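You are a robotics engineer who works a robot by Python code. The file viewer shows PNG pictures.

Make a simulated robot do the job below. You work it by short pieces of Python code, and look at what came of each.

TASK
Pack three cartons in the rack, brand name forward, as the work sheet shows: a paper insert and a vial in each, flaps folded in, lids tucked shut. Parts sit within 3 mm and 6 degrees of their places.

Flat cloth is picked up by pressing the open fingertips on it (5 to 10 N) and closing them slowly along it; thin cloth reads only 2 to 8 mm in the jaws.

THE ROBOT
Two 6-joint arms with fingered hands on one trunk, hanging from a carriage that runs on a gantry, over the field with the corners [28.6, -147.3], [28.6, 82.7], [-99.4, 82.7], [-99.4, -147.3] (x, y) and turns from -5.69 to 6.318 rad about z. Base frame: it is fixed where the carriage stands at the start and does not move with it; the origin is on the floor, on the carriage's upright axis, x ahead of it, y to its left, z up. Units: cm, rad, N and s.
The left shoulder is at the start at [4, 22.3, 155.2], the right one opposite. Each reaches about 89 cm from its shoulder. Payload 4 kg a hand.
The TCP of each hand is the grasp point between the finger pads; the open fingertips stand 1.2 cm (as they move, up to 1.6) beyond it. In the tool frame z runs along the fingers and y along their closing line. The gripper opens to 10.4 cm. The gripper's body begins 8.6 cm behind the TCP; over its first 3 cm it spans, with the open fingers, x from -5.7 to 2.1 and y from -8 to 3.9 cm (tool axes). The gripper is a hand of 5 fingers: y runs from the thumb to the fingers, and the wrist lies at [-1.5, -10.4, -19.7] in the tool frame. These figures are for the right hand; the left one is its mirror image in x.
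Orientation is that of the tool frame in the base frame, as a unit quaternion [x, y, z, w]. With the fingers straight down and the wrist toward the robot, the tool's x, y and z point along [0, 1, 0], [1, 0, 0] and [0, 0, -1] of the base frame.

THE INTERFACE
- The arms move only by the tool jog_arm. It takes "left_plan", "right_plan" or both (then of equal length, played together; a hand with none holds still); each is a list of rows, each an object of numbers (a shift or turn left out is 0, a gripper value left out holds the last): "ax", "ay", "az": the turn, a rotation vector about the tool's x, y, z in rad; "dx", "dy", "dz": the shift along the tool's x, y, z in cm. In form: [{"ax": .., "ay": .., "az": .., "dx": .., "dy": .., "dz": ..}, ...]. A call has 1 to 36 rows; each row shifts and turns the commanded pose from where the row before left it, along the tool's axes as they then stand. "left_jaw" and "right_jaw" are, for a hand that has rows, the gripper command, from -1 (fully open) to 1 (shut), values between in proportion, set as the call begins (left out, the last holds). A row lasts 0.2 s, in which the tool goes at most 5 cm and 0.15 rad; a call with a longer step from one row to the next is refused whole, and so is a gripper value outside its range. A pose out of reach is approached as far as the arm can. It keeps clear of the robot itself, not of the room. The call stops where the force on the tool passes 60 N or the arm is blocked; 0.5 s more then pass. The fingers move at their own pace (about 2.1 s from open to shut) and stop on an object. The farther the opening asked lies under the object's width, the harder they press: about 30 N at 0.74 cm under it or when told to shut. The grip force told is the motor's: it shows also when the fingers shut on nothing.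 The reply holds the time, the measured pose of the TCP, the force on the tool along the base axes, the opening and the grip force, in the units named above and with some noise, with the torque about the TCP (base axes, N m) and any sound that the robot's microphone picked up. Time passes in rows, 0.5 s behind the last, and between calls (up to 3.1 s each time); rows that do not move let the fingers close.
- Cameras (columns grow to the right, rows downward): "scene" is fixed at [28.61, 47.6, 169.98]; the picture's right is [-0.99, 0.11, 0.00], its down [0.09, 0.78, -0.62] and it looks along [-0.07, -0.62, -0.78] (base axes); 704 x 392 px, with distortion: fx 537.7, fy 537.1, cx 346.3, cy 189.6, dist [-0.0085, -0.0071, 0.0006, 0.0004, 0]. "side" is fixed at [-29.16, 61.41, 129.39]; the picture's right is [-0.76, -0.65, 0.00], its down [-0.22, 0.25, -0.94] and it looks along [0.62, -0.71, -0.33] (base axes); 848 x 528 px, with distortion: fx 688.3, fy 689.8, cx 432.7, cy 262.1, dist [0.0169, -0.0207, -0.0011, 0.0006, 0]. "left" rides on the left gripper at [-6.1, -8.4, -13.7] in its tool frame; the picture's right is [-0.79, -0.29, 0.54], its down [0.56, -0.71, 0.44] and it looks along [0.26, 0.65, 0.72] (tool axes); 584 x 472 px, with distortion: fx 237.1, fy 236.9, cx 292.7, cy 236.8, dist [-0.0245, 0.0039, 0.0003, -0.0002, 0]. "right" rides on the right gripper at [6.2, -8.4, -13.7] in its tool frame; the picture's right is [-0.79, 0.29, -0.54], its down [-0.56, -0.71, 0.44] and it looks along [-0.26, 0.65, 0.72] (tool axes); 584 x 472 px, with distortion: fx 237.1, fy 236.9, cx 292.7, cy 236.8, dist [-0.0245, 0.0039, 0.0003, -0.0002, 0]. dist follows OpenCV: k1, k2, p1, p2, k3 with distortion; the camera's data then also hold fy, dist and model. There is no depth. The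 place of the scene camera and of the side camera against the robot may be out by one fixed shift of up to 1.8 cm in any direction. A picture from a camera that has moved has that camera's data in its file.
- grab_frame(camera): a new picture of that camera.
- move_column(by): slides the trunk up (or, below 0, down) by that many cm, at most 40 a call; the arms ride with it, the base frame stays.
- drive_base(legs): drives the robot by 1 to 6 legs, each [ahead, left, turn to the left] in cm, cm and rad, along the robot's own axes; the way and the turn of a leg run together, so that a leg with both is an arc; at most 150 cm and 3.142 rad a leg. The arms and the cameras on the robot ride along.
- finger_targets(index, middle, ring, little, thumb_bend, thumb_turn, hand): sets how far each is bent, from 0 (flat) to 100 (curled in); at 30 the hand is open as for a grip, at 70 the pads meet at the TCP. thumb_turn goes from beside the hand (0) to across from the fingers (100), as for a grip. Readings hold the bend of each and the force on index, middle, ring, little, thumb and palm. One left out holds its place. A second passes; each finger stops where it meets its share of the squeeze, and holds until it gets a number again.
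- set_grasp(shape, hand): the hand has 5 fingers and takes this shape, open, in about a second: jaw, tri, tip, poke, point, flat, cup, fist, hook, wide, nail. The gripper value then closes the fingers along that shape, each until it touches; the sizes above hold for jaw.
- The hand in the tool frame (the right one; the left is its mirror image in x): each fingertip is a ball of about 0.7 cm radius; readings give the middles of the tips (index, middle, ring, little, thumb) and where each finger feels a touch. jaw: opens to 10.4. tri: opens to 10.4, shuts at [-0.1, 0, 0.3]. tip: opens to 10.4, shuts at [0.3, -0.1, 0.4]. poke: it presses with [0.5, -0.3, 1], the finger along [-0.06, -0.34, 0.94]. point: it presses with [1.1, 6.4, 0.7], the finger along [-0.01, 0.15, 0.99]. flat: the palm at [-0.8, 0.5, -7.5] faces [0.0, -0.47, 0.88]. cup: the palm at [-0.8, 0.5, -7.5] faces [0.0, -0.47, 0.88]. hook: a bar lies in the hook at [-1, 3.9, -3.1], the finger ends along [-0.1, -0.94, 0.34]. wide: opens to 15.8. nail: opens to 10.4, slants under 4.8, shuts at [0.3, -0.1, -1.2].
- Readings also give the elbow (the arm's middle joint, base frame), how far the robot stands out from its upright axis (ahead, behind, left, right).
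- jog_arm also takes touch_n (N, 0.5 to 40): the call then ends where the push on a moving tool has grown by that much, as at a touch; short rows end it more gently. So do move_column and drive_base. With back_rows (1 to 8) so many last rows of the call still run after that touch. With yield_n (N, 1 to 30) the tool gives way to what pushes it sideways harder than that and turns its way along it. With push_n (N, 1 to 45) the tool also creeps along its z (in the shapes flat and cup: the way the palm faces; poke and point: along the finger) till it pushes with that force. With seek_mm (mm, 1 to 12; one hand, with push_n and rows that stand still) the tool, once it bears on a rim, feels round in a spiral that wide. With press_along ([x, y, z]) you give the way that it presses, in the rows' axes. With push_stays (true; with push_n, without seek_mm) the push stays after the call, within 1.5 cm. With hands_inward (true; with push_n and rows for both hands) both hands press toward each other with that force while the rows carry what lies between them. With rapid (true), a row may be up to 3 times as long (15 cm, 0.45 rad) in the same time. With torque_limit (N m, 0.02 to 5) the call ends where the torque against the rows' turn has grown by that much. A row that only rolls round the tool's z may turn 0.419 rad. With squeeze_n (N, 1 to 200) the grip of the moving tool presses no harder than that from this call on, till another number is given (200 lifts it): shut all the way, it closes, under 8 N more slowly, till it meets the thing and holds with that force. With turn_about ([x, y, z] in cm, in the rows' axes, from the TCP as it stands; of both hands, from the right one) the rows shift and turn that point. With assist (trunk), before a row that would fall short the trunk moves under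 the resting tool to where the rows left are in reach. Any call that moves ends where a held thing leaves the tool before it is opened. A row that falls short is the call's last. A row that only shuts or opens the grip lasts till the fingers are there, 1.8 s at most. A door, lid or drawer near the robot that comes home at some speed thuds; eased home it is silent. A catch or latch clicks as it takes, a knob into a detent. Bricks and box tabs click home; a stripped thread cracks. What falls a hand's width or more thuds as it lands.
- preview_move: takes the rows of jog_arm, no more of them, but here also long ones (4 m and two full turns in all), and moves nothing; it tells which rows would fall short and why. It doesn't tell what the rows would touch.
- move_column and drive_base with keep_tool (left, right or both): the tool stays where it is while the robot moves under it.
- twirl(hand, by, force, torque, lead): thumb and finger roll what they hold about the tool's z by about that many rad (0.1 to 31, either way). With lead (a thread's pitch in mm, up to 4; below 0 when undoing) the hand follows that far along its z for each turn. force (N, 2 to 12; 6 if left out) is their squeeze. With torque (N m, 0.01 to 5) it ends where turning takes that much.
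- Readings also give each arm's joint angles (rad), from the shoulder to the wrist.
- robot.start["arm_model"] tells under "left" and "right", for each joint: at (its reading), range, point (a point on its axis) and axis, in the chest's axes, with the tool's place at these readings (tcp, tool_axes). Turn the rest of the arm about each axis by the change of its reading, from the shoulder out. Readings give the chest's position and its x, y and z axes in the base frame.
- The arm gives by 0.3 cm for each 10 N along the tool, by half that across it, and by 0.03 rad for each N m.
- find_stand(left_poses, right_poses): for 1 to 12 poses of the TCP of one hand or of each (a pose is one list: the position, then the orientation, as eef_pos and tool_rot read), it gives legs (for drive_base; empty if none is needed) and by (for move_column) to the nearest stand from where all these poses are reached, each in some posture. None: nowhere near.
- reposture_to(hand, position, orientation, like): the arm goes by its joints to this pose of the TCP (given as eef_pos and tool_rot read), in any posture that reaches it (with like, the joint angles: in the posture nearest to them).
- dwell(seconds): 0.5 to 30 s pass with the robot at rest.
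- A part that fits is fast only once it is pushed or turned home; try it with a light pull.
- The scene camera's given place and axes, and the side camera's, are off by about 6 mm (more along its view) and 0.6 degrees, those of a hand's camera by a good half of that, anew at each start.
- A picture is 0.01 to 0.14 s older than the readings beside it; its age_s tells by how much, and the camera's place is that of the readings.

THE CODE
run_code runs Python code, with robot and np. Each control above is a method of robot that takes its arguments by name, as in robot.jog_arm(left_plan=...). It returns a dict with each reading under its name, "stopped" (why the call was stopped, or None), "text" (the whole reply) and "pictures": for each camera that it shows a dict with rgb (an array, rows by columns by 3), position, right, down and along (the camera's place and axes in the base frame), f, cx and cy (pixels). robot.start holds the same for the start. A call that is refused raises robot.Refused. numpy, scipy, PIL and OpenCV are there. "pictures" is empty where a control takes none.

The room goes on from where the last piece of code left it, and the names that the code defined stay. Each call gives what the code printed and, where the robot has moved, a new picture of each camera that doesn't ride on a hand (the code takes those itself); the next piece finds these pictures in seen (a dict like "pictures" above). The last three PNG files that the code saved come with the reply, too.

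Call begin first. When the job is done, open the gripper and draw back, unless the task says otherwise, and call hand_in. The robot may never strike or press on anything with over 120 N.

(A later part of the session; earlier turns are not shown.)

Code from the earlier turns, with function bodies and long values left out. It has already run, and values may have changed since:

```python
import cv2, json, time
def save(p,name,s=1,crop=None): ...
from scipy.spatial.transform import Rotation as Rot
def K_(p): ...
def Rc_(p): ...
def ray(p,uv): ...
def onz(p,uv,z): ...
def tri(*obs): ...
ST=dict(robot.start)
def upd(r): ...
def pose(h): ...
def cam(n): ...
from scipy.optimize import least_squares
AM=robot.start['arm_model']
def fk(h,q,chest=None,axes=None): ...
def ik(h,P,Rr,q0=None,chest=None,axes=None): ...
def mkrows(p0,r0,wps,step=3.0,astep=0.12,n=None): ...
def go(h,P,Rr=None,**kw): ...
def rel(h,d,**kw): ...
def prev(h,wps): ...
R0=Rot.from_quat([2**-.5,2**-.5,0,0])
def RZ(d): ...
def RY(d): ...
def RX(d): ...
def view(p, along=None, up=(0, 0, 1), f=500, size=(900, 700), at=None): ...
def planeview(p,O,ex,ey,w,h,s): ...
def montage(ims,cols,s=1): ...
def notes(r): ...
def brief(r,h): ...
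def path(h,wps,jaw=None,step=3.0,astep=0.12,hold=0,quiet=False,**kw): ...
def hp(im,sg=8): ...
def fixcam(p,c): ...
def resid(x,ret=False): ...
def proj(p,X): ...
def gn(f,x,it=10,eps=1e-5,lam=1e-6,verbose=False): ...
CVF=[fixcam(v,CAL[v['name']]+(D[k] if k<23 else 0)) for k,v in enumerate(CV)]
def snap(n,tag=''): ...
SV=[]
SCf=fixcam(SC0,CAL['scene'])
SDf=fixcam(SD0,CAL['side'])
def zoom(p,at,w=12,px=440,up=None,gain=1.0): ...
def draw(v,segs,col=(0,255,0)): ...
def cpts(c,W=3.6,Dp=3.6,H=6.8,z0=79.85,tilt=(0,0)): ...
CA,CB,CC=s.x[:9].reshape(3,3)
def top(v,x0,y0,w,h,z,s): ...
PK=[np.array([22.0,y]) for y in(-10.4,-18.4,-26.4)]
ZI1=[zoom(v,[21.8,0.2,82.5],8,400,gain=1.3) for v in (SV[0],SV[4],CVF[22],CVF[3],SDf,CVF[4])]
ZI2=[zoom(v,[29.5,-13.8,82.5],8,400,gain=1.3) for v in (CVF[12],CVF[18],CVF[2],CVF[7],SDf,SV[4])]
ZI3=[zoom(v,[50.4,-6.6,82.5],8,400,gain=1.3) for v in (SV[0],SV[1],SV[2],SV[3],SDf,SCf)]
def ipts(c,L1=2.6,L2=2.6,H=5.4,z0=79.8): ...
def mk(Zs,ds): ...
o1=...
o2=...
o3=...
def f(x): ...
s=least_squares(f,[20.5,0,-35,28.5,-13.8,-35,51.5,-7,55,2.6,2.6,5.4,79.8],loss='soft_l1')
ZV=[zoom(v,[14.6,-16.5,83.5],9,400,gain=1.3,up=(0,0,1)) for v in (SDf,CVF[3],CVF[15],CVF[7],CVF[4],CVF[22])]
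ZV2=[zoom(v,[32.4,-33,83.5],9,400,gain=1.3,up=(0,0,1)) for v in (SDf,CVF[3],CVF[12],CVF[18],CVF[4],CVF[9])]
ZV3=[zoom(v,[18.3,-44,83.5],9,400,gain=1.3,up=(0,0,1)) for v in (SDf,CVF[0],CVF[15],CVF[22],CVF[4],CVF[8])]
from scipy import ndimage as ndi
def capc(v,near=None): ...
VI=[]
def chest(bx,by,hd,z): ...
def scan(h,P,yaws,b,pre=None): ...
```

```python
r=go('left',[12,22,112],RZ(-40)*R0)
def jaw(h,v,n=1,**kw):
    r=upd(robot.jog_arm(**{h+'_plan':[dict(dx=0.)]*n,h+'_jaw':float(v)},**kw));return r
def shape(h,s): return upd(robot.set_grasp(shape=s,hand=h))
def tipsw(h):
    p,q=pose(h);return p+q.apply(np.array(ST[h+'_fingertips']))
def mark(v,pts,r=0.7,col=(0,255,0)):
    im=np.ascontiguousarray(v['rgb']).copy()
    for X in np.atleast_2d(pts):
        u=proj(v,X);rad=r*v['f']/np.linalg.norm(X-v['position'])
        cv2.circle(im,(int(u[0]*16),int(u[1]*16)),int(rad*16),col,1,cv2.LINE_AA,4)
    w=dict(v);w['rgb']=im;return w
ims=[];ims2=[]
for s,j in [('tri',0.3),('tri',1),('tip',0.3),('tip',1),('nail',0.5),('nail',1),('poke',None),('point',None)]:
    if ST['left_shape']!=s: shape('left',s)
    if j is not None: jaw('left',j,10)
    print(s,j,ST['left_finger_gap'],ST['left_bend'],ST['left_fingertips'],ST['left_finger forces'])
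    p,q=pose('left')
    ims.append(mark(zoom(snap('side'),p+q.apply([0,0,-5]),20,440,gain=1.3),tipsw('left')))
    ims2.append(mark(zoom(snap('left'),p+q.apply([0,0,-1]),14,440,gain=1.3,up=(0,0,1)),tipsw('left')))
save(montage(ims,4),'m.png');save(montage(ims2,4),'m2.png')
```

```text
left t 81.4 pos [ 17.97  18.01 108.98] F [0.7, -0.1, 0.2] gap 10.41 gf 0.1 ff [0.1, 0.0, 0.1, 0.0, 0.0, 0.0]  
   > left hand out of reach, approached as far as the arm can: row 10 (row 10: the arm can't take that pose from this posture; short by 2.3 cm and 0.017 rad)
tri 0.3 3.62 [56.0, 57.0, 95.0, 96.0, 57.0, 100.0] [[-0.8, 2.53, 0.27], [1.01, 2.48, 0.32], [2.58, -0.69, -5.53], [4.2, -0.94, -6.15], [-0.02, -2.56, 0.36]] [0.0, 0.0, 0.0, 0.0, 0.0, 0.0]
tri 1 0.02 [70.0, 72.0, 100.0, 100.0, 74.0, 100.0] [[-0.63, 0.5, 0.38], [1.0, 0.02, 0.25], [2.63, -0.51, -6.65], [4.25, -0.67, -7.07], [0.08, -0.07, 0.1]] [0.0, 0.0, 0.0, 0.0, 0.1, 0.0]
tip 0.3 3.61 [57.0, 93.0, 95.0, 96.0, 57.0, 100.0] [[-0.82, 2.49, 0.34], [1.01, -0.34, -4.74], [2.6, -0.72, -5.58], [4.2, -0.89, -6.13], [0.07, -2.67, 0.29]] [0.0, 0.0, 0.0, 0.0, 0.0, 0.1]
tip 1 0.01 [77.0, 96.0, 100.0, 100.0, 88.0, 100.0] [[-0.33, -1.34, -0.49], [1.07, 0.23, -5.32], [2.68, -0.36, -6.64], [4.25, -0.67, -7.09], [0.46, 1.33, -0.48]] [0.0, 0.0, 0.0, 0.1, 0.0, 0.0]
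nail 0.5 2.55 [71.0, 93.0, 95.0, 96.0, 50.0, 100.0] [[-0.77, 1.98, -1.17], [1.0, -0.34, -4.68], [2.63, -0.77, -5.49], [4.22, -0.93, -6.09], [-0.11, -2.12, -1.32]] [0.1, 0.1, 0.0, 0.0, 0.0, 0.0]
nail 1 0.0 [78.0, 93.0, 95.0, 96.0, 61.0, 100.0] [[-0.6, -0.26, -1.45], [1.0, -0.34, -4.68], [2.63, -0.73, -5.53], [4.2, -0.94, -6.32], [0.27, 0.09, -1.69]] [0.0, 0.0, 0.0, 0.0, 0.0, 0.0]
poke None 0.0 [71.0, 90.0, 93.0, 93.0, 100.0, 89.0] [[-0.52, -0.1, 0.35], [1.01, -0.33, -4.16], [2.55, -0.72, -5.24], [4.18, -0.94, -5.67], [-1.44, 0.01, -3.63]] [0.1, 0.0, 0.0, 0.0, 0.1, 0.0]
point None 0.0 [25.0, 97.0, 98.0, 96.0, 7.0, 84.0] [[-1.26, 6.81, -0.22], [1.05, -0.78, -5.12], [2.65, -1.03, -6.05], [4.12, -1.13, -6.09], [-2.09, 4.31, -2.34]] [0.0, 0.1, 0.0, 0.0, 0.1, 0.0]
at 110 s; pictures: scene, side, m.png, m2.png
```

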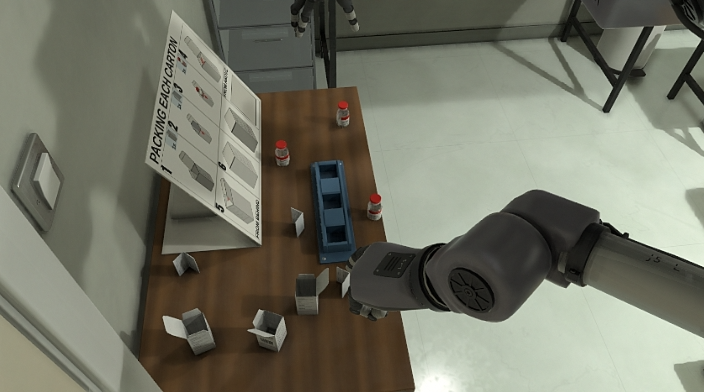

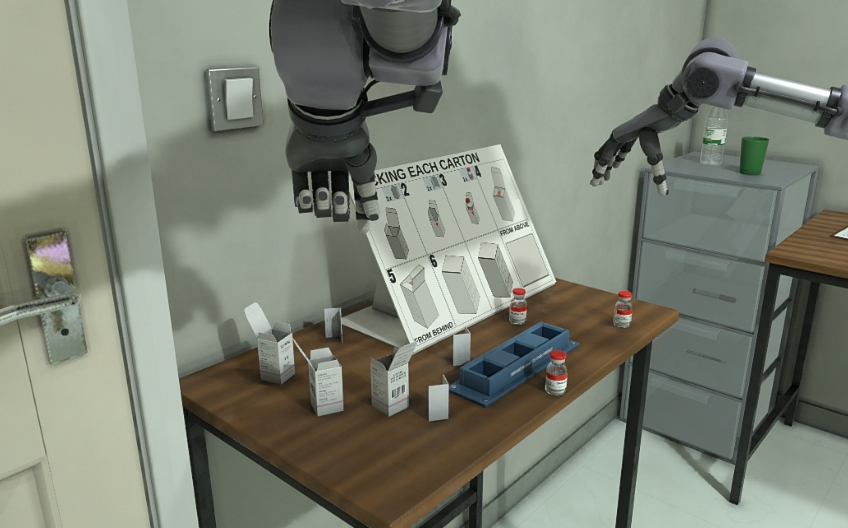

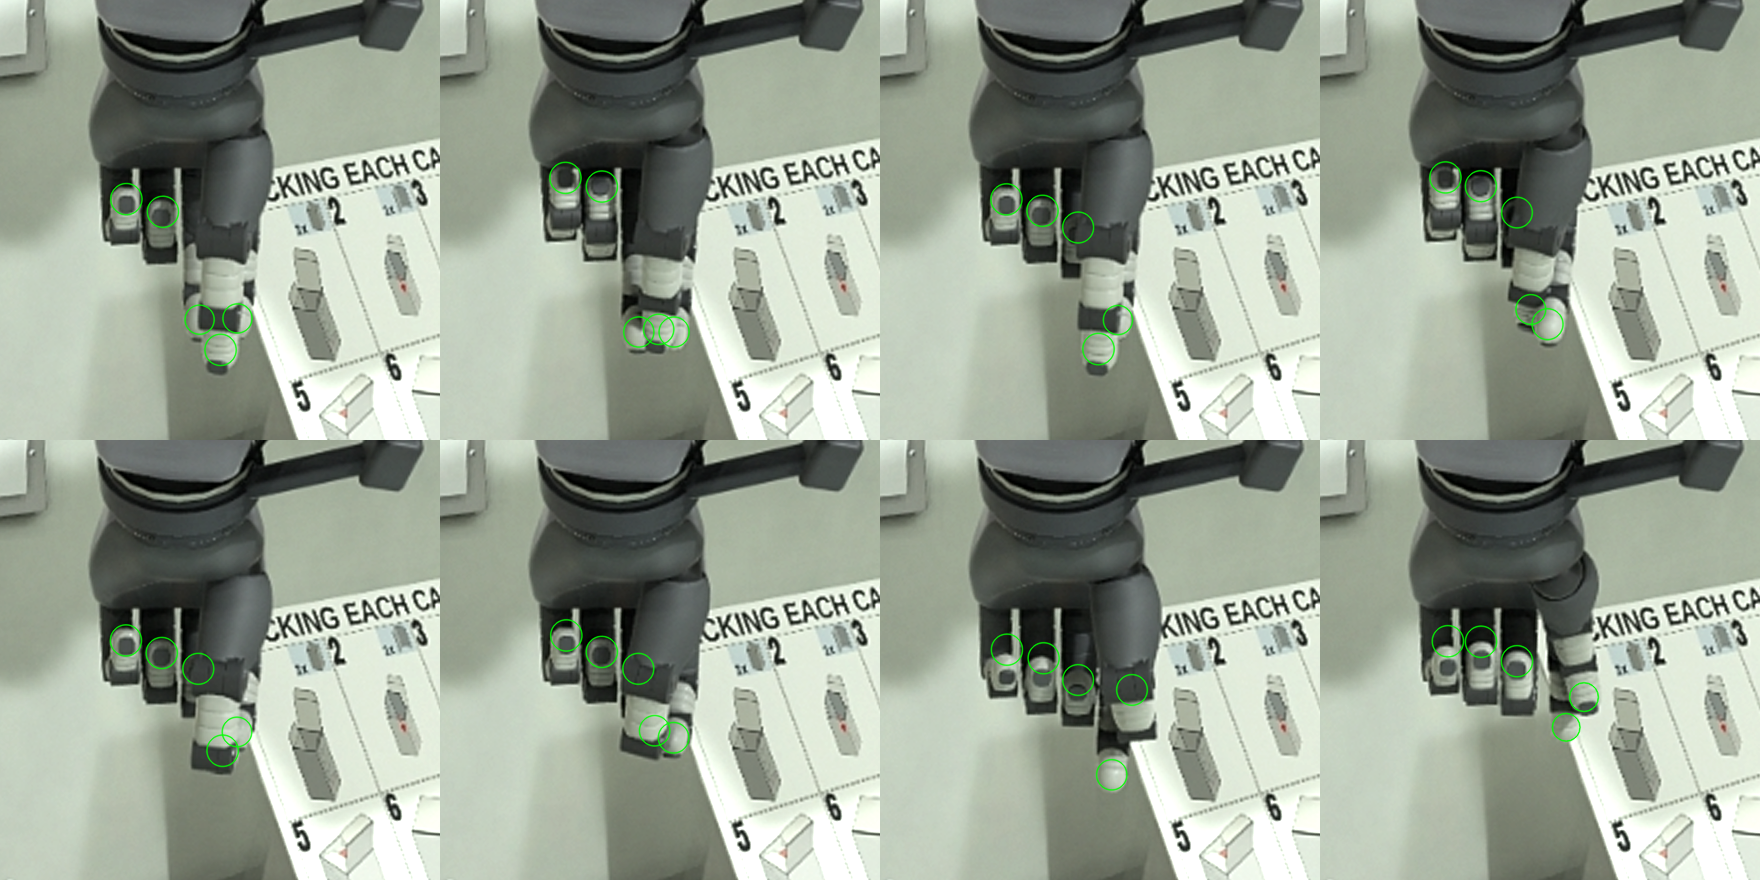

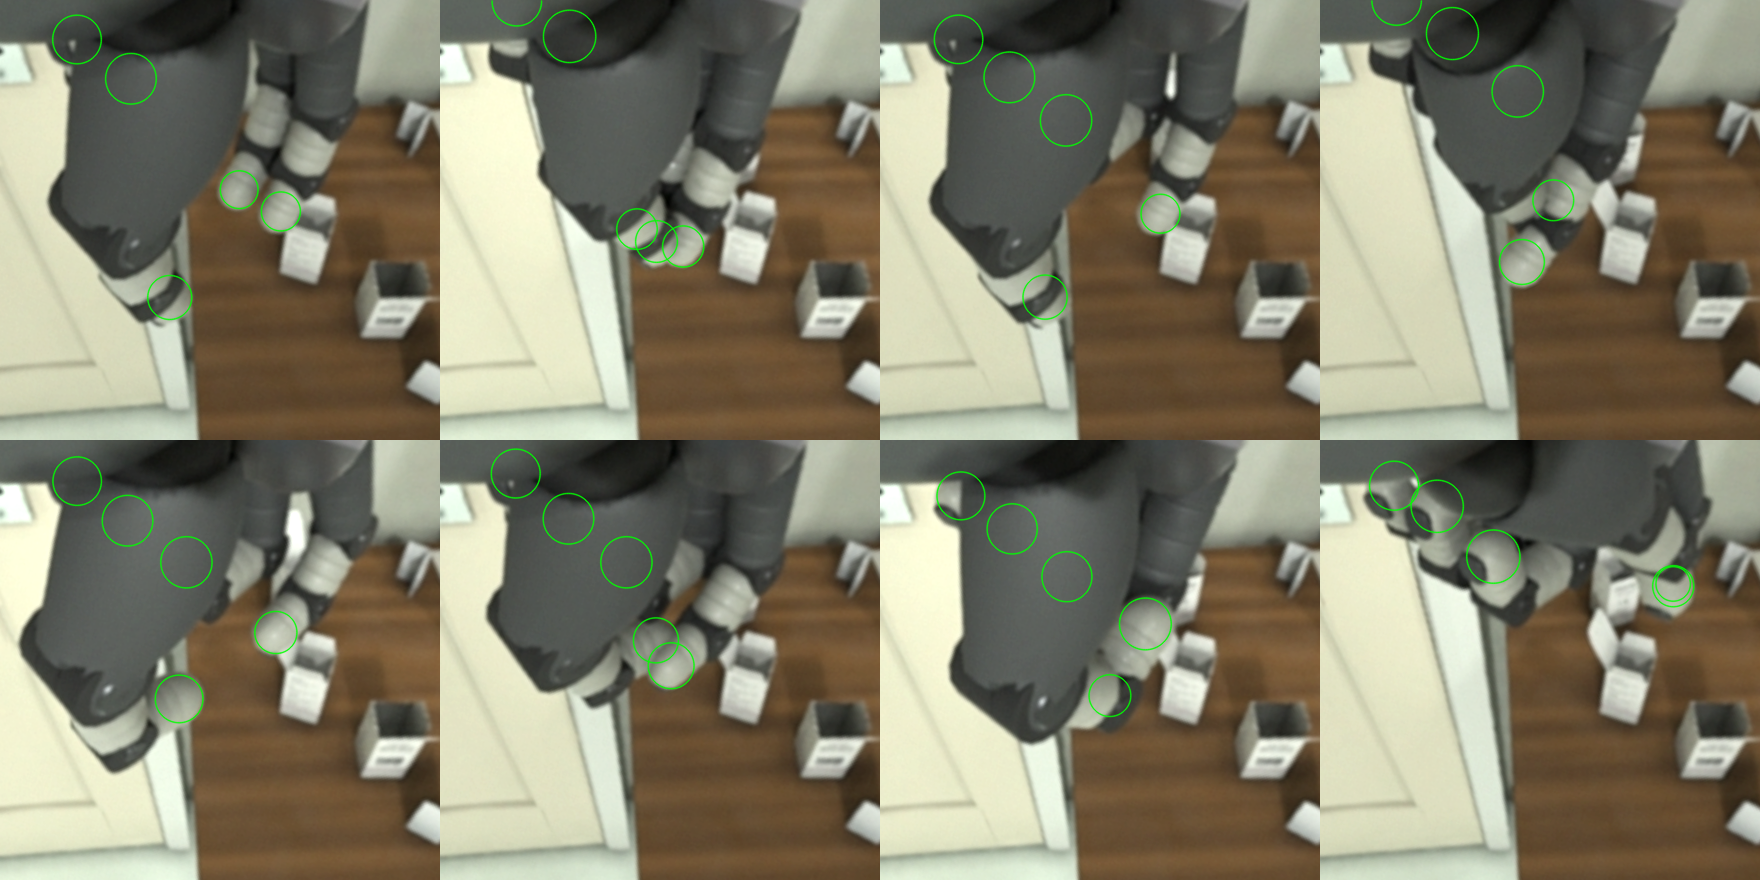

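```python
r=go('left',[26,22,103],RZ(50)*R0)
ims=[]
for s,j in [('tri',-0.1),('tri',0.3),('tri',0.58),('tri',0.9),('tip',0.58),('tip',0.9),('poke',None),('point',None)]:
    if ST['left_shape']!=s: shape('left',s)
    if j is not None: jaw('left',j,10)
    else: upd(robot.dwell(seconds=1))
    print(s,j,ST['left_finger_gap'],ST['left_bend'],ST['left_fingertips'])
    p,q=pose('left')
    v=snap('side')
    ims.append(planeview(v,p+q.apply([0,8,-12]),q.apply([0,-1,0]),q.apply([0,0,1]),16,16,27))
    for k in range(0,17,2):
        cv2.line(ims[-1],(k*27,0),(k*27,432),(0,255,0) if k==8 else (90,120,200),1);cv2.line(ims[-1],(0,k*27),(432,k*27),(0,255,0) if k==12 else (90,120,200),1)
save(montage(ims,4),'m.png')
```

```text
left t 113.5 pos [ 25.94  22.04 103.05] F [0.5, -0.4, 0.5] gap 9.6 gf 0.1 ff [0.1, 0.0, 0.0, 0.0, 0.0, 0.0]  
tri -0.1 5.7 [48.0, 48.0, 95.0, 96.0, 48.0, 100.0] [[-0.89, 3.48, 0.37], [0.98, 3.62, 0.47], [2.6, -0.82, -5.51], [4.21, -1.06, -6.03], [0.03, -3.6, 0.31]]
tri 0.3 3.65 [56.0, 56.0, 95.0, 96.0, 56.0, 100.0] [[-0.77, 2.47, 0.46], [0.98, 2.51, 0.48], [2.67, -0.65, -5.51], [4.25, -0.96, -6.19], [-0.03, -2.57, 0.25]]
tri 0.58 2.07 [61.0, 62.0, 95.0, 96.0, 62.0, 100.0] [[-0.69, 1.85, 0.41], [1.0, 1.85, 0.42], [2.67, -0.65, -5.51], [4.25, -0.96, -6.19], [0.0, -1.88, 0.3]]
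tri 0.9 0.5 [68.0, 68.0, 95.0, 96.0, 68.0, 100.0] [[-0.56, 0.95, 0.41], [0.97, 1.01, 0.42], [2.65, -0.74, -5.57], [4.25, -0.96, -6.19], [0.03, -1.0, 0.23]]
tip 0.58 1.9 [62.0, 93.0, 95.0, 96.0, 63.0, 100.0] [[-0.61, 1.74, 0.41], [0.91, -0.37, -4.64], [2.61, -0.67, -5.5], [4.25, -0.96, -6.19], [0.04, -1.88, 0.34]]
tip 0.9 0.52 [69.0, 93.0, 95.0, 96.0, 68.0, 100.0] [[-0.56, 0.92, 0.36], [0.91, -0.37, -4.64], [2.59, -0.71, -5.52], [4.25, -0.96, -6.19], [0.04, -1.01, 0.3]]
poke None 0.0 [71.0, 93.0, 95.0, 96.0, 100.0, 100.0] [[-0.5, 0.06, 0.3], [1.02, -0.25, -4.67], [2.57, -0.7, -5.4], [4.21, -1.06, -6.17], [-0.64, -0.34, -4.05]]
point None 0.0 [29.0, 100.0, 100.0, 100.0, 99.0, 89.0] [[-1.11, 5.89, 0.28], [1.05, -0.7, -5.63], [2.67, -1.04, -6.31], [4.16, -1.06, -6.68], [-1.65, 3.04, -2.69]]
at 139 s; pictures: scene, side, m.png
```

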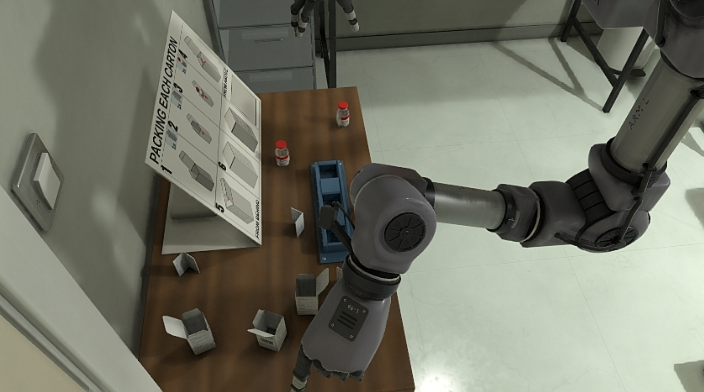

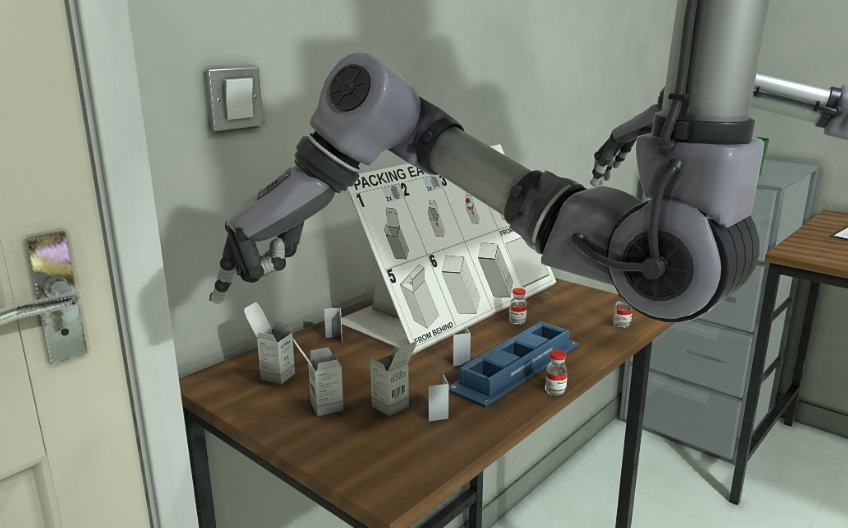

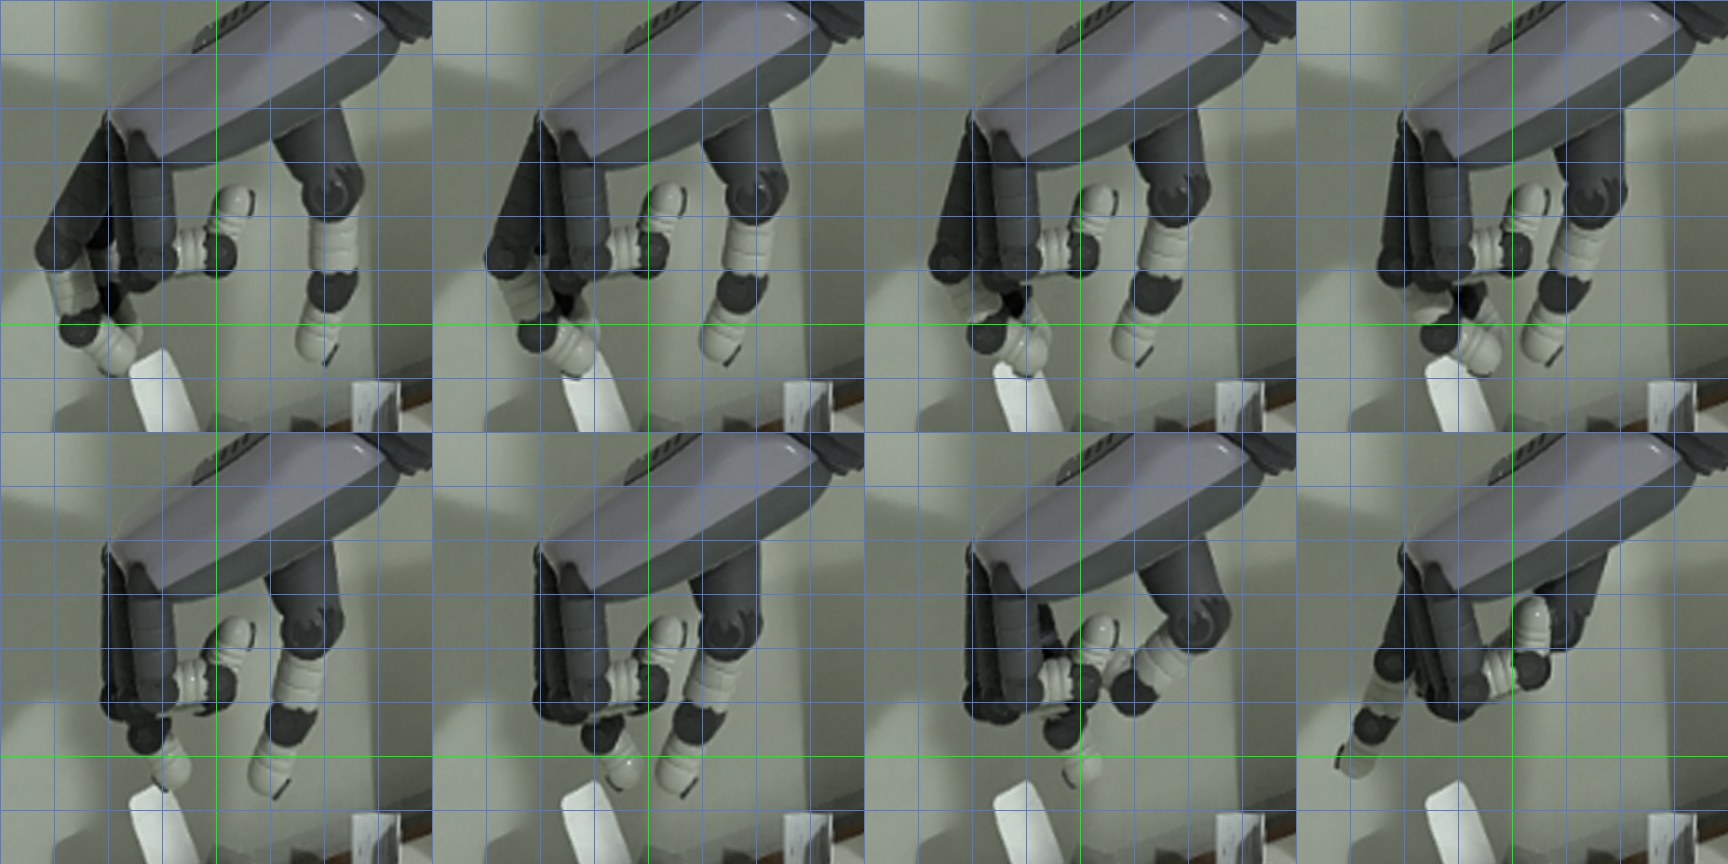

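```python
print('cab bottom',onz(SDf,(735,480),0),onz(SDf,(622,425),0),'leg',onz(SDf,(733,500),0))
def ony(p,uv,y):
    o,d=ray(p,uv);return o+d*(y-o[1])/d[1]
def onx(p,uv,x):
    o,d=ray(p,uv);return o+d*(x-o[0])/d[0]
yb=onz(SDf,(622,425),0)[1]
print([ony(SDf,uv,yb) for uv in [(644,168),(780,192)]])
print('table2',tri((SCf,(335,0)),(SDf,(766,256))),onz(SDf,(766,256),80))
print('wall',[onz(SCf,uv,79.8) for uv in [(138,365),(161,177)]],[onz(SV[2],uv,79.8) for uv in [(305,250),(400,85)]])
print('switch',tri((SCf,(45,178)),(SDf,(238,98))))
print('sheet',tri((SCf,(145.5,162)),(SDf,(344,176.5))),tri((SCf,(261.5,245)),(SDf,(412,349))),tri((SCf,(172.5,9.5)),(SDf,(500.5,145))),tri((SCf,(163,253.5)),(SDf,(341,320))))
scan('left',[22,-26.4,85.5],[0,30,60,90,120],(-20,-62,0,147))
scan('left',[22,-26.4,85.5],[30,60,90,120],(-10,-62,30,147))
scan('left',[28.5,2.6,85.5],[-120,-90,-60,-30,0,30,60,90],(-15,-30,0,147))
```

```text
cab bottom [  15.36 -129.86    0.  ] [  54.74 -135.44    0.  ] leg [  12.64 -120.01    0.  ]
[array([  56.16, -135.44,   88.48]), array([  17.66, -135.44,   86.97])]
table2 (array([  11.41, -101.66,   77.71]), [1.86, 1.86]) [  9.43 -99.07  80.  ]
wall [array([57.87, 10.55, 79.8 ]), array([ 57.91, -31.23,  79.8 ])] [array([55.38, 11.21, 79.8 ]), array([ 54.97, -20.53,  79.8 ])]
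switch (array([ 58.6 ,   2.35, 119.33]), [0.14, 0.14])
sheet (array([ 51.63, -11.17, 106.44]), [0.03, 0.03]) (array([ 36.48, -10.45,  81.03]), [0.02, 0.02]) (array([ 50.97, -53.29, 106.3 ]), [0.01, 0.01]) (array([ 55.52, -11.93,  79.79]), [0.48, 0.48])
0 [-0.16  0.23  0.    1.56  0.23 -0.75 -0.  ] 0.0 [-18.34 -31.93 113.43]
30 [-0.14  0.09  0.    1.48 -0.33 -0.81  0.73] 0.0 [-17.72 -36.57 112.64]
60 [-0.05  0.    0.    1.36 -0.64 -1.05  1.3 ] 0.0 [-14.54 -39.7  112.49]
90 [ 0.1  -0.04  0.    1.18 -0.71 -1.35  1.76] 0.0 [ -9.44 -41.15 113.12]
120 [ 0.28 -0.03  0.    0.97 -0.58 -1.61  2.19] 0.0 [ -3.53 -40.86 114.81]
30 [-0.06 -0.3   0.    1.42 -0.34 -0.73  0.07] 0.0 [-11.71 -48.8  113.96]
60 [-0.03 -0.36  0.    1.25 -0.92 -0.78  0.94] 0.0 [ -9.82 -50.22 114.74]
90 [ 0.09 -0.4   0.    1.06 -1.13 -1.08  1.57] 0.0 [ -6.05 -49.27 115.63]
120 [ 0.28 -0.39  0.    0.8  -1.04 -1.4   2.06] 0.0 [ -0.92 -46.28 117.32]
-120 [ 0.53  0.23  0.    0.74  0.69 -1.72 -2.3 ] 0.0 [  8.54   0.01 119.58]
-90 [ 0.31  0.31  0.    1.08  0.94 -1.53 -1.78] 0.0 [  1.76   2.88 116.7 ]
-60 [ 0.1   0.35  0.    1.35  0.96 -1.22 -1.27] 0.0 [ -4.84   4.01 115.09]
-30 [-0.06  0.29  0.    1.52  0.68 -0.93 -0.69] 0.0 [ -9.81   2.01 113.87]
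0 [-0.12  0.14  0.    1.54  0.15 -0.77 -0.01] 0.0 [-11.99  -2.74 112.83]
30 [-0.1   0.02  0.    1.45 -0.41 -0.82  0.73] 0.0 [-11.31  -7.14 112.46]
60 [-0.   -0.07  0.    1.31 -0.72 -1.06  1.32] 0.0 [ -8.08  -9.95 112.66]
90 [ 0.15 -0.1   0.    1.12 -0.77 -1.36  1.79] 0.0 [ -2.91 -11.12 113.59]
at 139 s; pictures: none, as the robot has not moved
```

```python
def base():
    A=np.array(ST['chest axes']);return ST['chest position'][0],ST['chest position'][1],np.degrees(np.arctan2(A[0][1],A[0][0]))
def drive(x,y,hd=None,**kw):
    bx,by,h0=base();hd=h0 if hd is None else hd
    d=RZ(-h0).apply([x-bx,y-by,0]);th=np.radians(hd-h0)
    if abs(th)>0.03 and np.linalg.norm(d)>0.5: legs=[[float(d[0]),float(d[1]),0.],[0.,0.,float(th)]]
    else: legs=[[float(d[0]),float(d[1]),float(th)]]
    r=upd(robot.drive_base(legs=legs,**kw));print('base',np.array(base()),r['stopped'],notes(r));return r
def cmodel(c,z0=79.8,lid=30,fl=(18,18),tg=0,W=3.6,Dp=3.56,H=6.87,Rm=None,o=None):
    Rm=RZ(c[2]) if Rm is None else Rm;o=np.array([c[0],c[1],z0]) if o is None else o;S=[];a=Dp/2;b=W/2
    sq=[(-a,b),(a,b),(a,-b),(-a,-b)]
    for i in range(4):
        p,q=sq[i],sq[(i+1)%4];S+=[((*p,H),(*q,H)),((*p,0),(*q,0)),((*p,0),(*p,H))]
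    if lid is not None:
        t=np.radians(lid);e=np.array([np.sin(t),0,np.cos(t)]);t2=np.radians(lid-tg);e2=np.array([np.sin(t2),0,np.cos(t2)]);h=np.array([a,0,H]);y=np.array([0,1,0]);k=h+3.5*e
        S+=[(h+b*y,k+b*y),(h-b*y,k-b*y),(k+b*y,k-b*y),(k+1.2*e2+1.4*y,k+1.2*e2-1.4*y),(k+1.7*y,k+1.2*e2+1.4*y),(k-1.7*y,k+1.2*e2-1.4*y)]
    if fl is not None:
        for s,f_ in zip((1,-1),fl):
            t=np.radians(f_);e=np.array([0,s*np.sin(t),np.cos(t)])*1.25;p=np.array([1.6,s*b,H]);q=np.array([-1.6,s*b,H])
            S+=[(p,p+e-[.25,0,0]),(q,q+e+[.35,0,0]),(p+e-[.25,0,0],q+e+[.35,0,0])]
    return [(o+Rm.apply(p),o+Rm.apply(q)) for p,q in S]
shape('left','tri');jaw('left',-0.1,5)
r=go('left',[28,20,103],R0)
drive(-15,-30,0)
RA=RZ(CA[2]+90)*R0
r=path('left',[([28.5,3,100],RZ(-50)*R0),([CA[0],CA[1],95],RA)])
upd(robot.dwell(seconds=.5))
v=snap('left');z=zoom(v,[CA[0],CA[1],86],16,800,gain=1.3)
save(montage([z,mark(draw(z,cmodel(CA)),tipsw('left'))],2),'m.png')
```

```text
left t 144.3 pos [ 28.17  20.18 102.82] F [0.0, 0.3, -0.4] gap 5.68 gf 0.0 ff [0.0, 0.1, 0.0, 0.1, 0.0, 0.0]  
base [-14.83 -29.88   0.07] None []
left t 150.2 pos [28.59  2.75 95.12] F [0.0, 0.2, -0.2] gap 5.68 gf 0.0 ff [0.1, 0.0, 0.0, 0.1, 0.0, 0.1]
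at 151 s; pictures: scene, side, m.png
```

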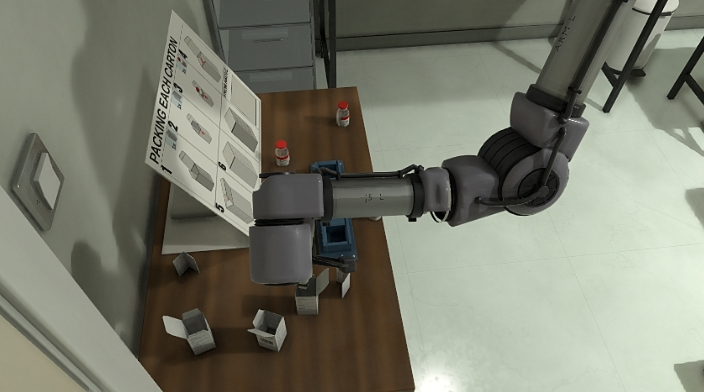

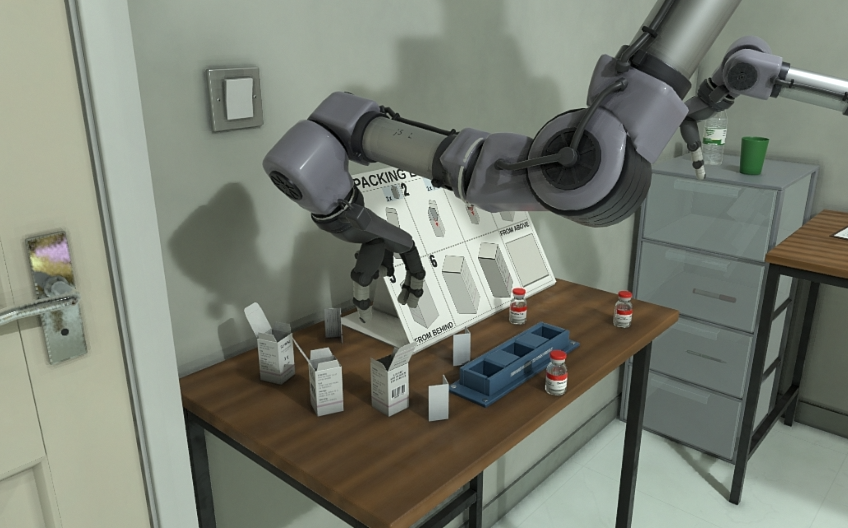

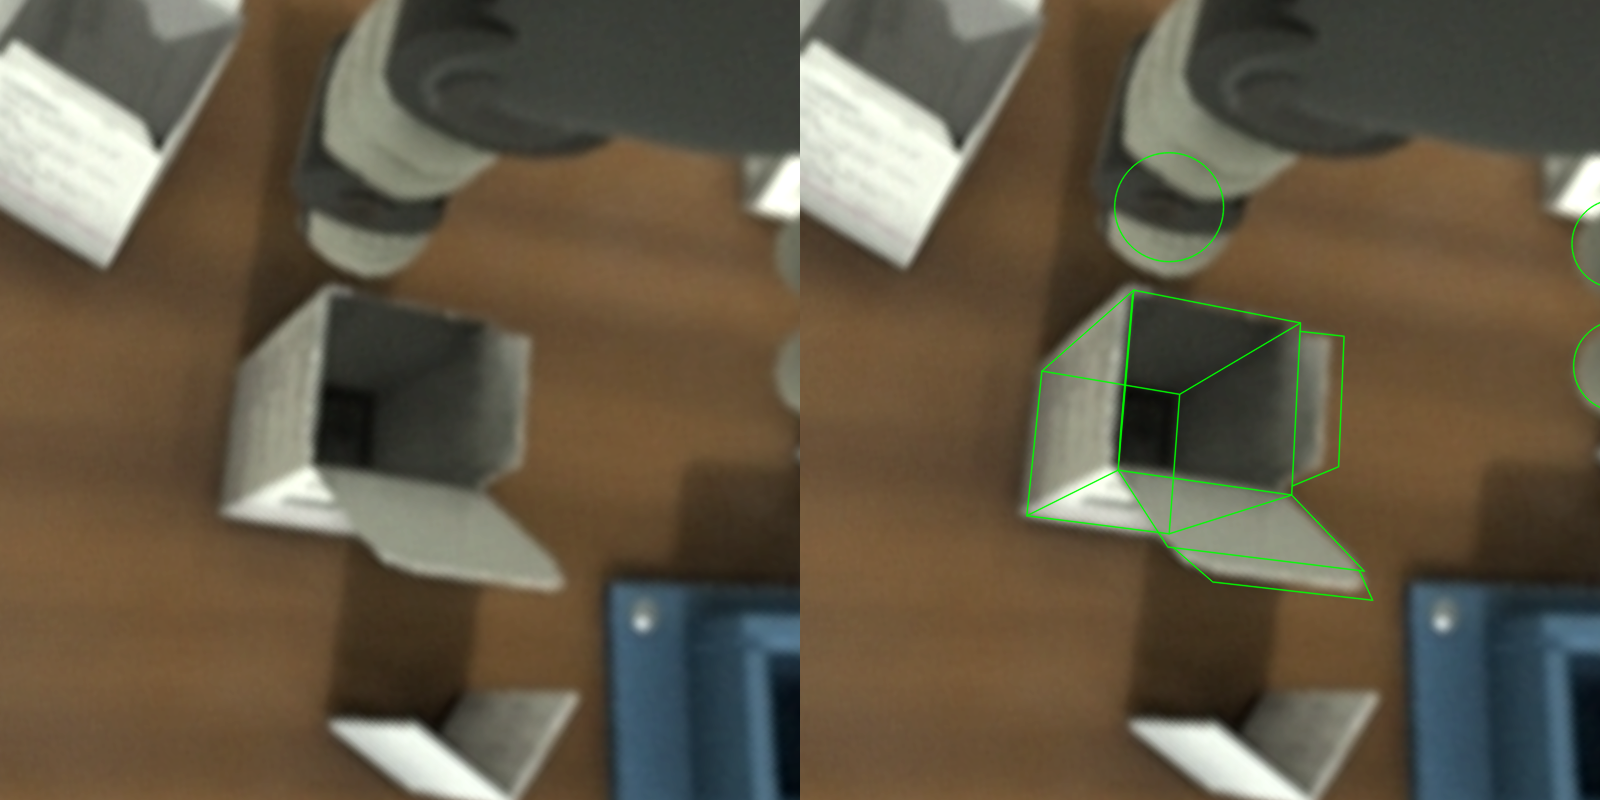

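```python
r=go('left',[CA[0],CA[1],89.5],RA,step=1.5)
r=go('left',[CA[0],CA[1],85.3],RA,step=0.7,touch_n=4)
jaw('left',0.16,5);print(ST['left_finger_gap'],tipsw('left'))
def look(at,w=12,px=600,cams=('left','side','scene'),segs=None,tips=None,gain=1.3,name='m.png',up=None):
    out=[];vs=[]
    for c in cams:
        z=zoom(snap(c),at,w,px,gain=gain,up=up);vs.append(z)
        if segs is not None: z=draw(z,segs)
        if tips: z=mark(z,tipsw(tips),col=(255,255,0))
        out.append(z)
    save(montage(out,min(3,len(out))),name);return vs
vs=look([CA[0],CA[1],85.5],14,segs=cmodel(CA))
```

```text
left t 151.9 pos [28.59  2.51 89.41] F [-0.1, -0.3, 0.8] gap 5.68 gf 0.0 ff [0.1, 0.1, 0.0, 0.0, 0.2, 0.0]  
left t 154.0 pos [28.48  2.54 85.61] F [0.4, 0.8, -0.3] gap 5.68 gf 0.1 ff [0.1, 0.0, 0.0, 0.1, 0.0, 0.0]  
4.43 [[27.46 -0.33 85.2 ]
 [29.19 -0.45 85.16]
 [31.15  3.05 91.11]
 [32.7   3.28 91.77]
 [28.61  5.55 85.22]]
at 156 s; pictures: scene, side, m.png
```

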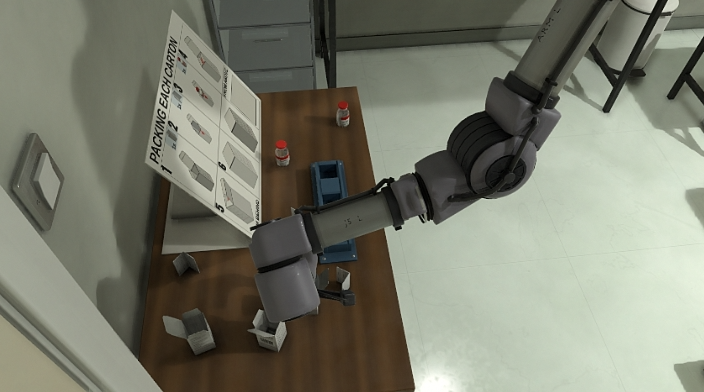

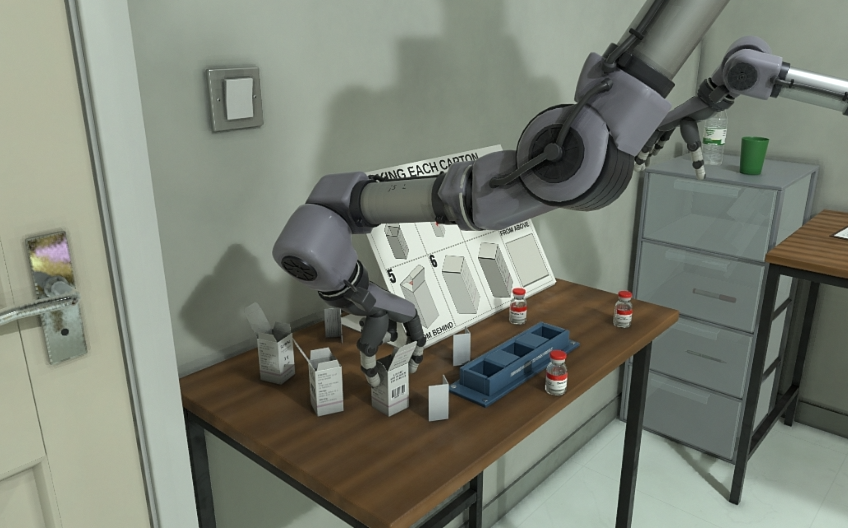

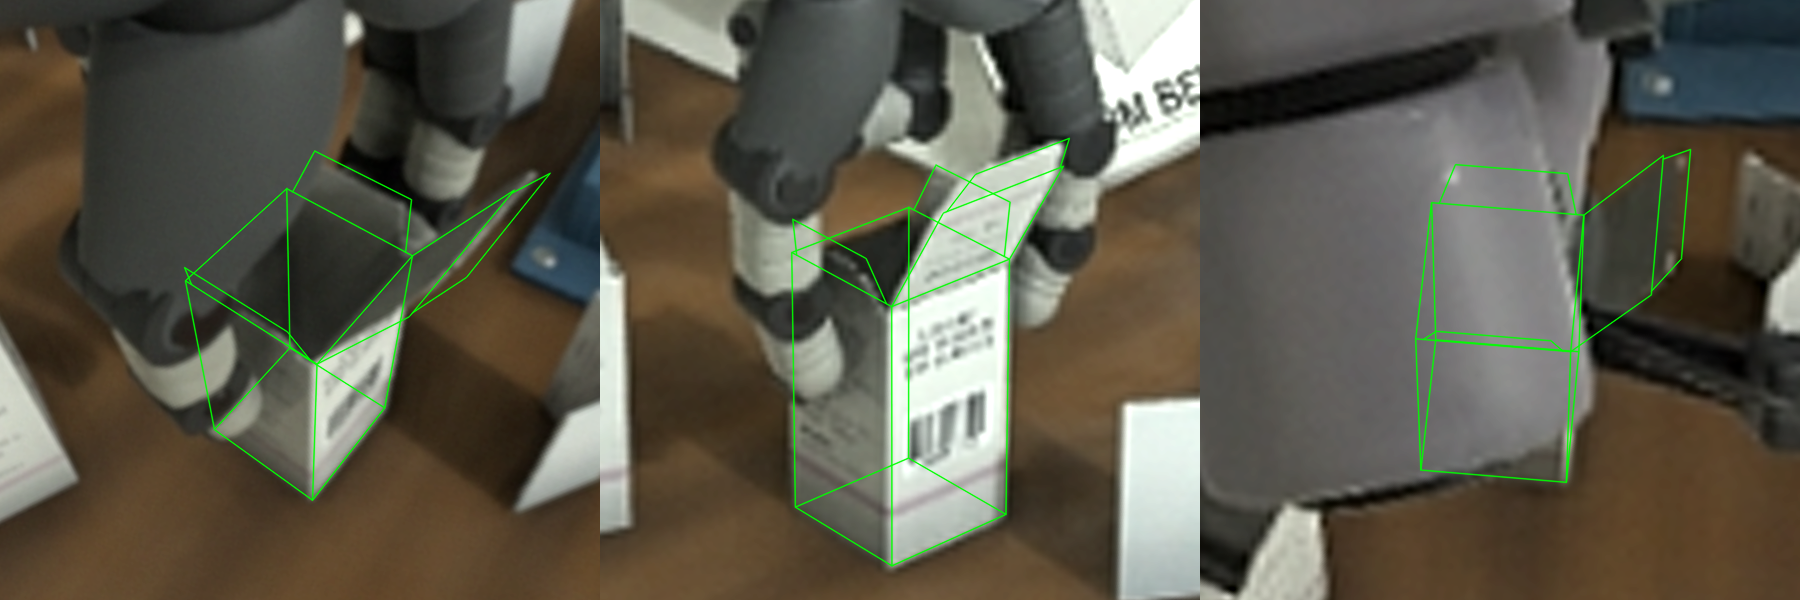

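```python
r=jaw('left',1,8,squeeze_n=4);brief(r,'left');print(ST['left_fingertips'],pose('left')[1].as_quat())
vs=look([CA[0],CA[1],85.5],14,segs=cmodel(CA),cams=('left','side'))
pg,rg=pose('left')
r=rel('left',[0,0,3],step=0.7,hold=1)
vs=look([CA[0],CA[1],88],14,segs=cmodel(CA,z0=79.8+pose('left')[0][2]-pg[2]),cams=('left','side'),name='m2.png')
```

```text
left t 158.0 pos [28.46  2.53 85.58] F [-0.8, -1.0, -0.1] gap 3.21 gf 4.3 ff [1.8, 2.1, 0.1, 0.0, 3.9, 0.0]  
   > left_mean force: [0.19, 0.09, 0.04]
   > left_touch: [[-0.77, 1.6, 0.44], [0.96, 1.68, 0.23], -, -, [0.03, -1.82, 0.25]]
   > right_mean force: [0.06, -0.13, 0.15]
[[-0.79, 2.35, 0.46], [0.98, 2.33, 0.37], [2.71, -0.61, -6.18], [4.22, -0.87, -6.78], [-0.04, -2.36, 0.28]] [ 1.   -0.04  0.    0.  ]
left t 159.6 pos [28.57  2.56 88.57] F [-0.6, -0.4, 0.4] gap 3.21 gf 3.9 ff [1.9, 2.1, 0.0, 0.0, 4.1, 0.0]  
   > left_touch: [[-0.71, 1.68, 0.47], [1.06, 1.72, 0.29], -, -, [0.02, -1.74, 0.28]]
at 160 s; pictures: scene, side, m.png, m2.png
```

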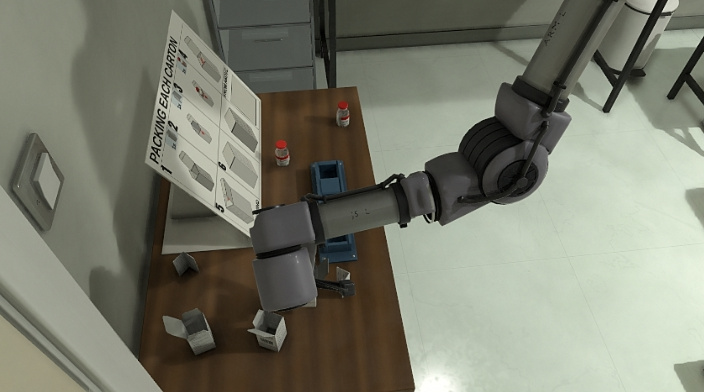

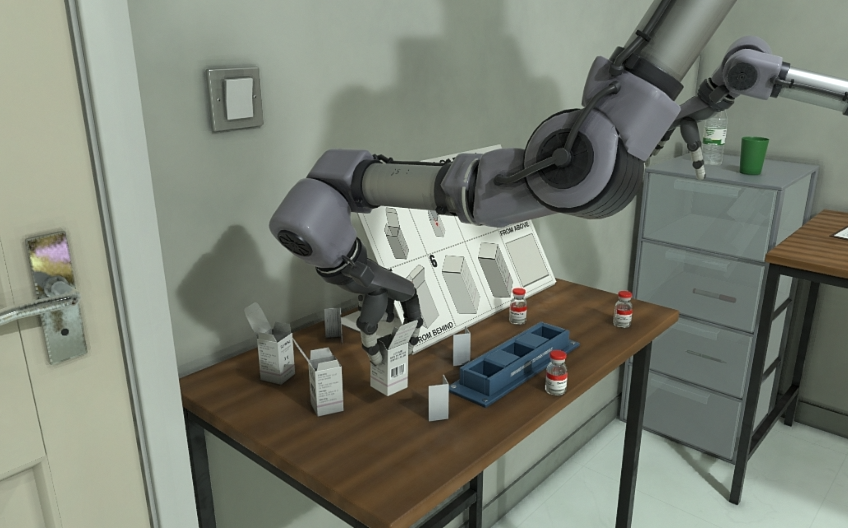

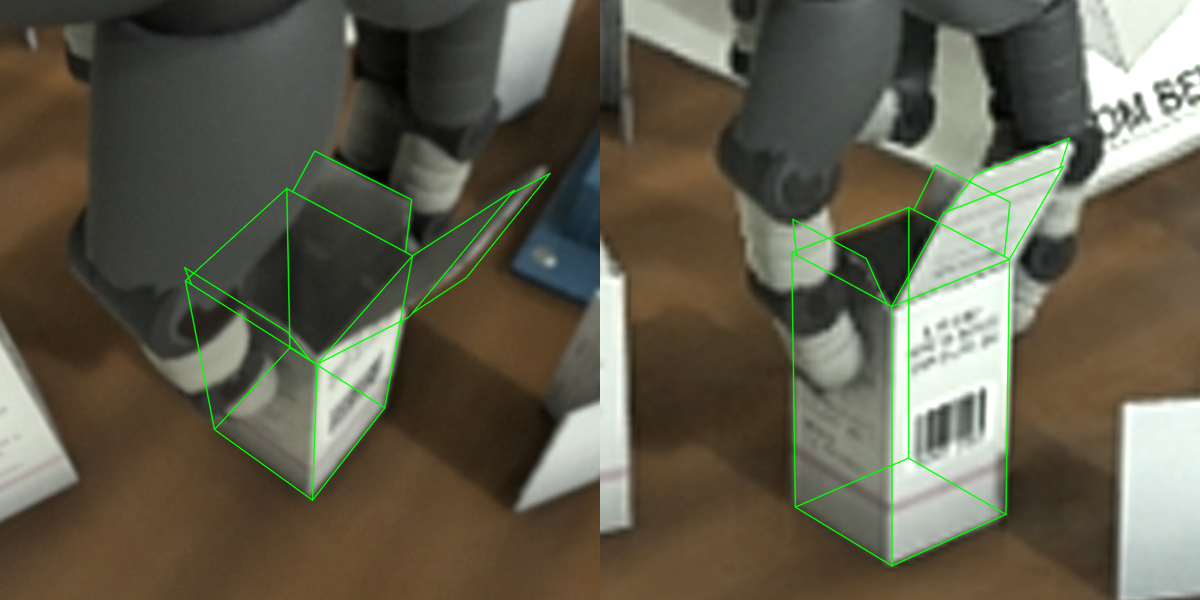

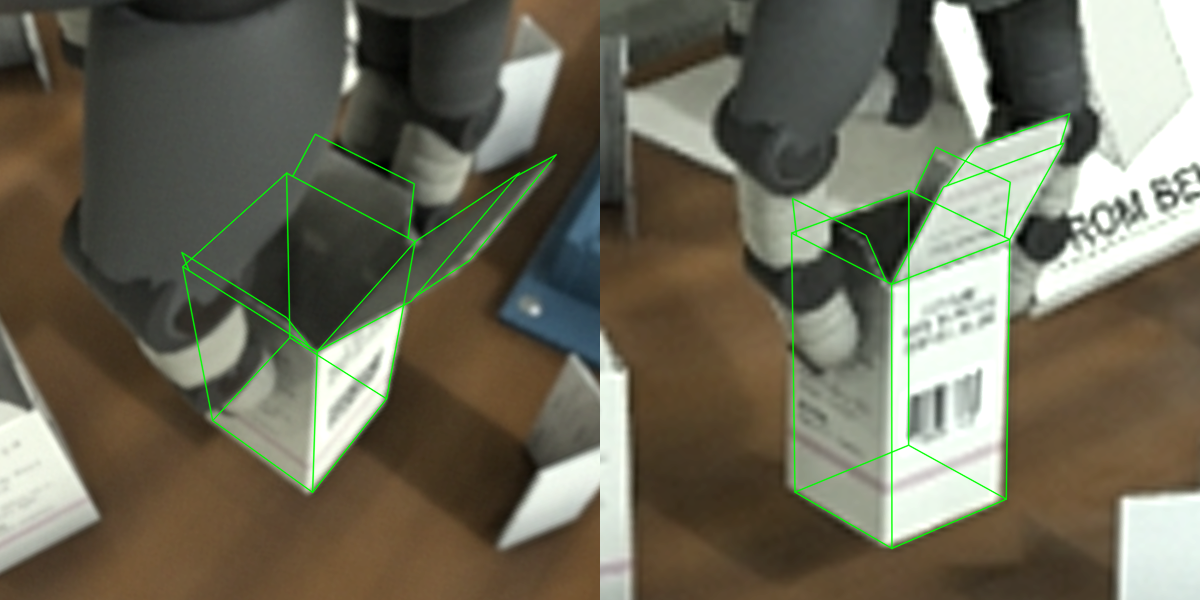

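```python
offA=rg.inv().apply(np.array([CA[0],CA[1],79.8])-np.array([28.51,2.55,85.57]));RinA=rg.inv()*RZ(CA[2]);print(offA,RinA.as_euler('xyz',degrees=True))
r=path('left',[([28.5,2.6,100],RA),([27,3,100],R0)],step=2,astep=0.1)
drive(-20,-63,0)
RP=RinA.inv()
PT=np.r_[PK[2],0]-RP.apply(offA);PT[2]=0;print(PT)
r=path('left',[(PT+[0,0,98],RP),(PT+[0,0,91],RP)],step=2,astep=0.1,hold=2);print(ST['left_joint angles'])
def pocket(k,z=82.9,s=1.9):
    c=PK[k];q=[(c[0]+a*s,c[1]+b*s,z) for a,b in((1,1),(1,-1),(-1,-1),(-1,1))];return [(q[i],q[(i+1)%4]) for i in range(4)]
def held(h,off,Rin,**kw):
    p,q=pose(h);return cmodel(None,Rm=q*Rin,o=p+q.apply(off),**kw)
vs=look([22,-26.4,86],14,segs=held('left',offA,RinA)+pocket(2)+pocket(1))
```

```text
[ 0.05 -0.1   5.77] [ 179.66    0.01 -179.99]
left t 164.7 pos [26.86  3.06 99.78] F [1.0, 0.0, 0.6] gap 3.22 gf 4.2 ff [2.5, 1.7, 0.0, 0.0, 4.1, 0.0]  
   > left_touch: [[-0.6, 1.68, 0.35], [1.03, 1.72, 0.38], -, -, [-0.05, -1.87, 0.29]]
base [-20.01 -62.42   0.43] None ['left_touch: [[-0.78, 1.7, 0.45], [1.12, 1.73, 0.26], -, -, [-0.15, -1.84, 0.28]]']
[ 22.06 -26.33   0.  ]
left t 171.5 pos [ 22.04 -26.28  91.  ] F [0.4, -1.0, 0.0] gap 2.96 gf 4.2 ff [1.9, 1.7, 0.0, 0.0, 3.6, 0.1]  
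   > left_mean force: [0.62, 0.09, -0.38]
   > left_touch: [[-0.71, 1.71, 0.45], [1.0, 1.73, 0.35], -, -, [0.04, -1.75, 0.37]]
   > right_mean force: [-0.12, 0.16, -0.05]
[0.087, -0.047, 0.0, 1.372, -0.702, -1.487, 1.642]
at 172 s; pictures: scene, side, m.png
```

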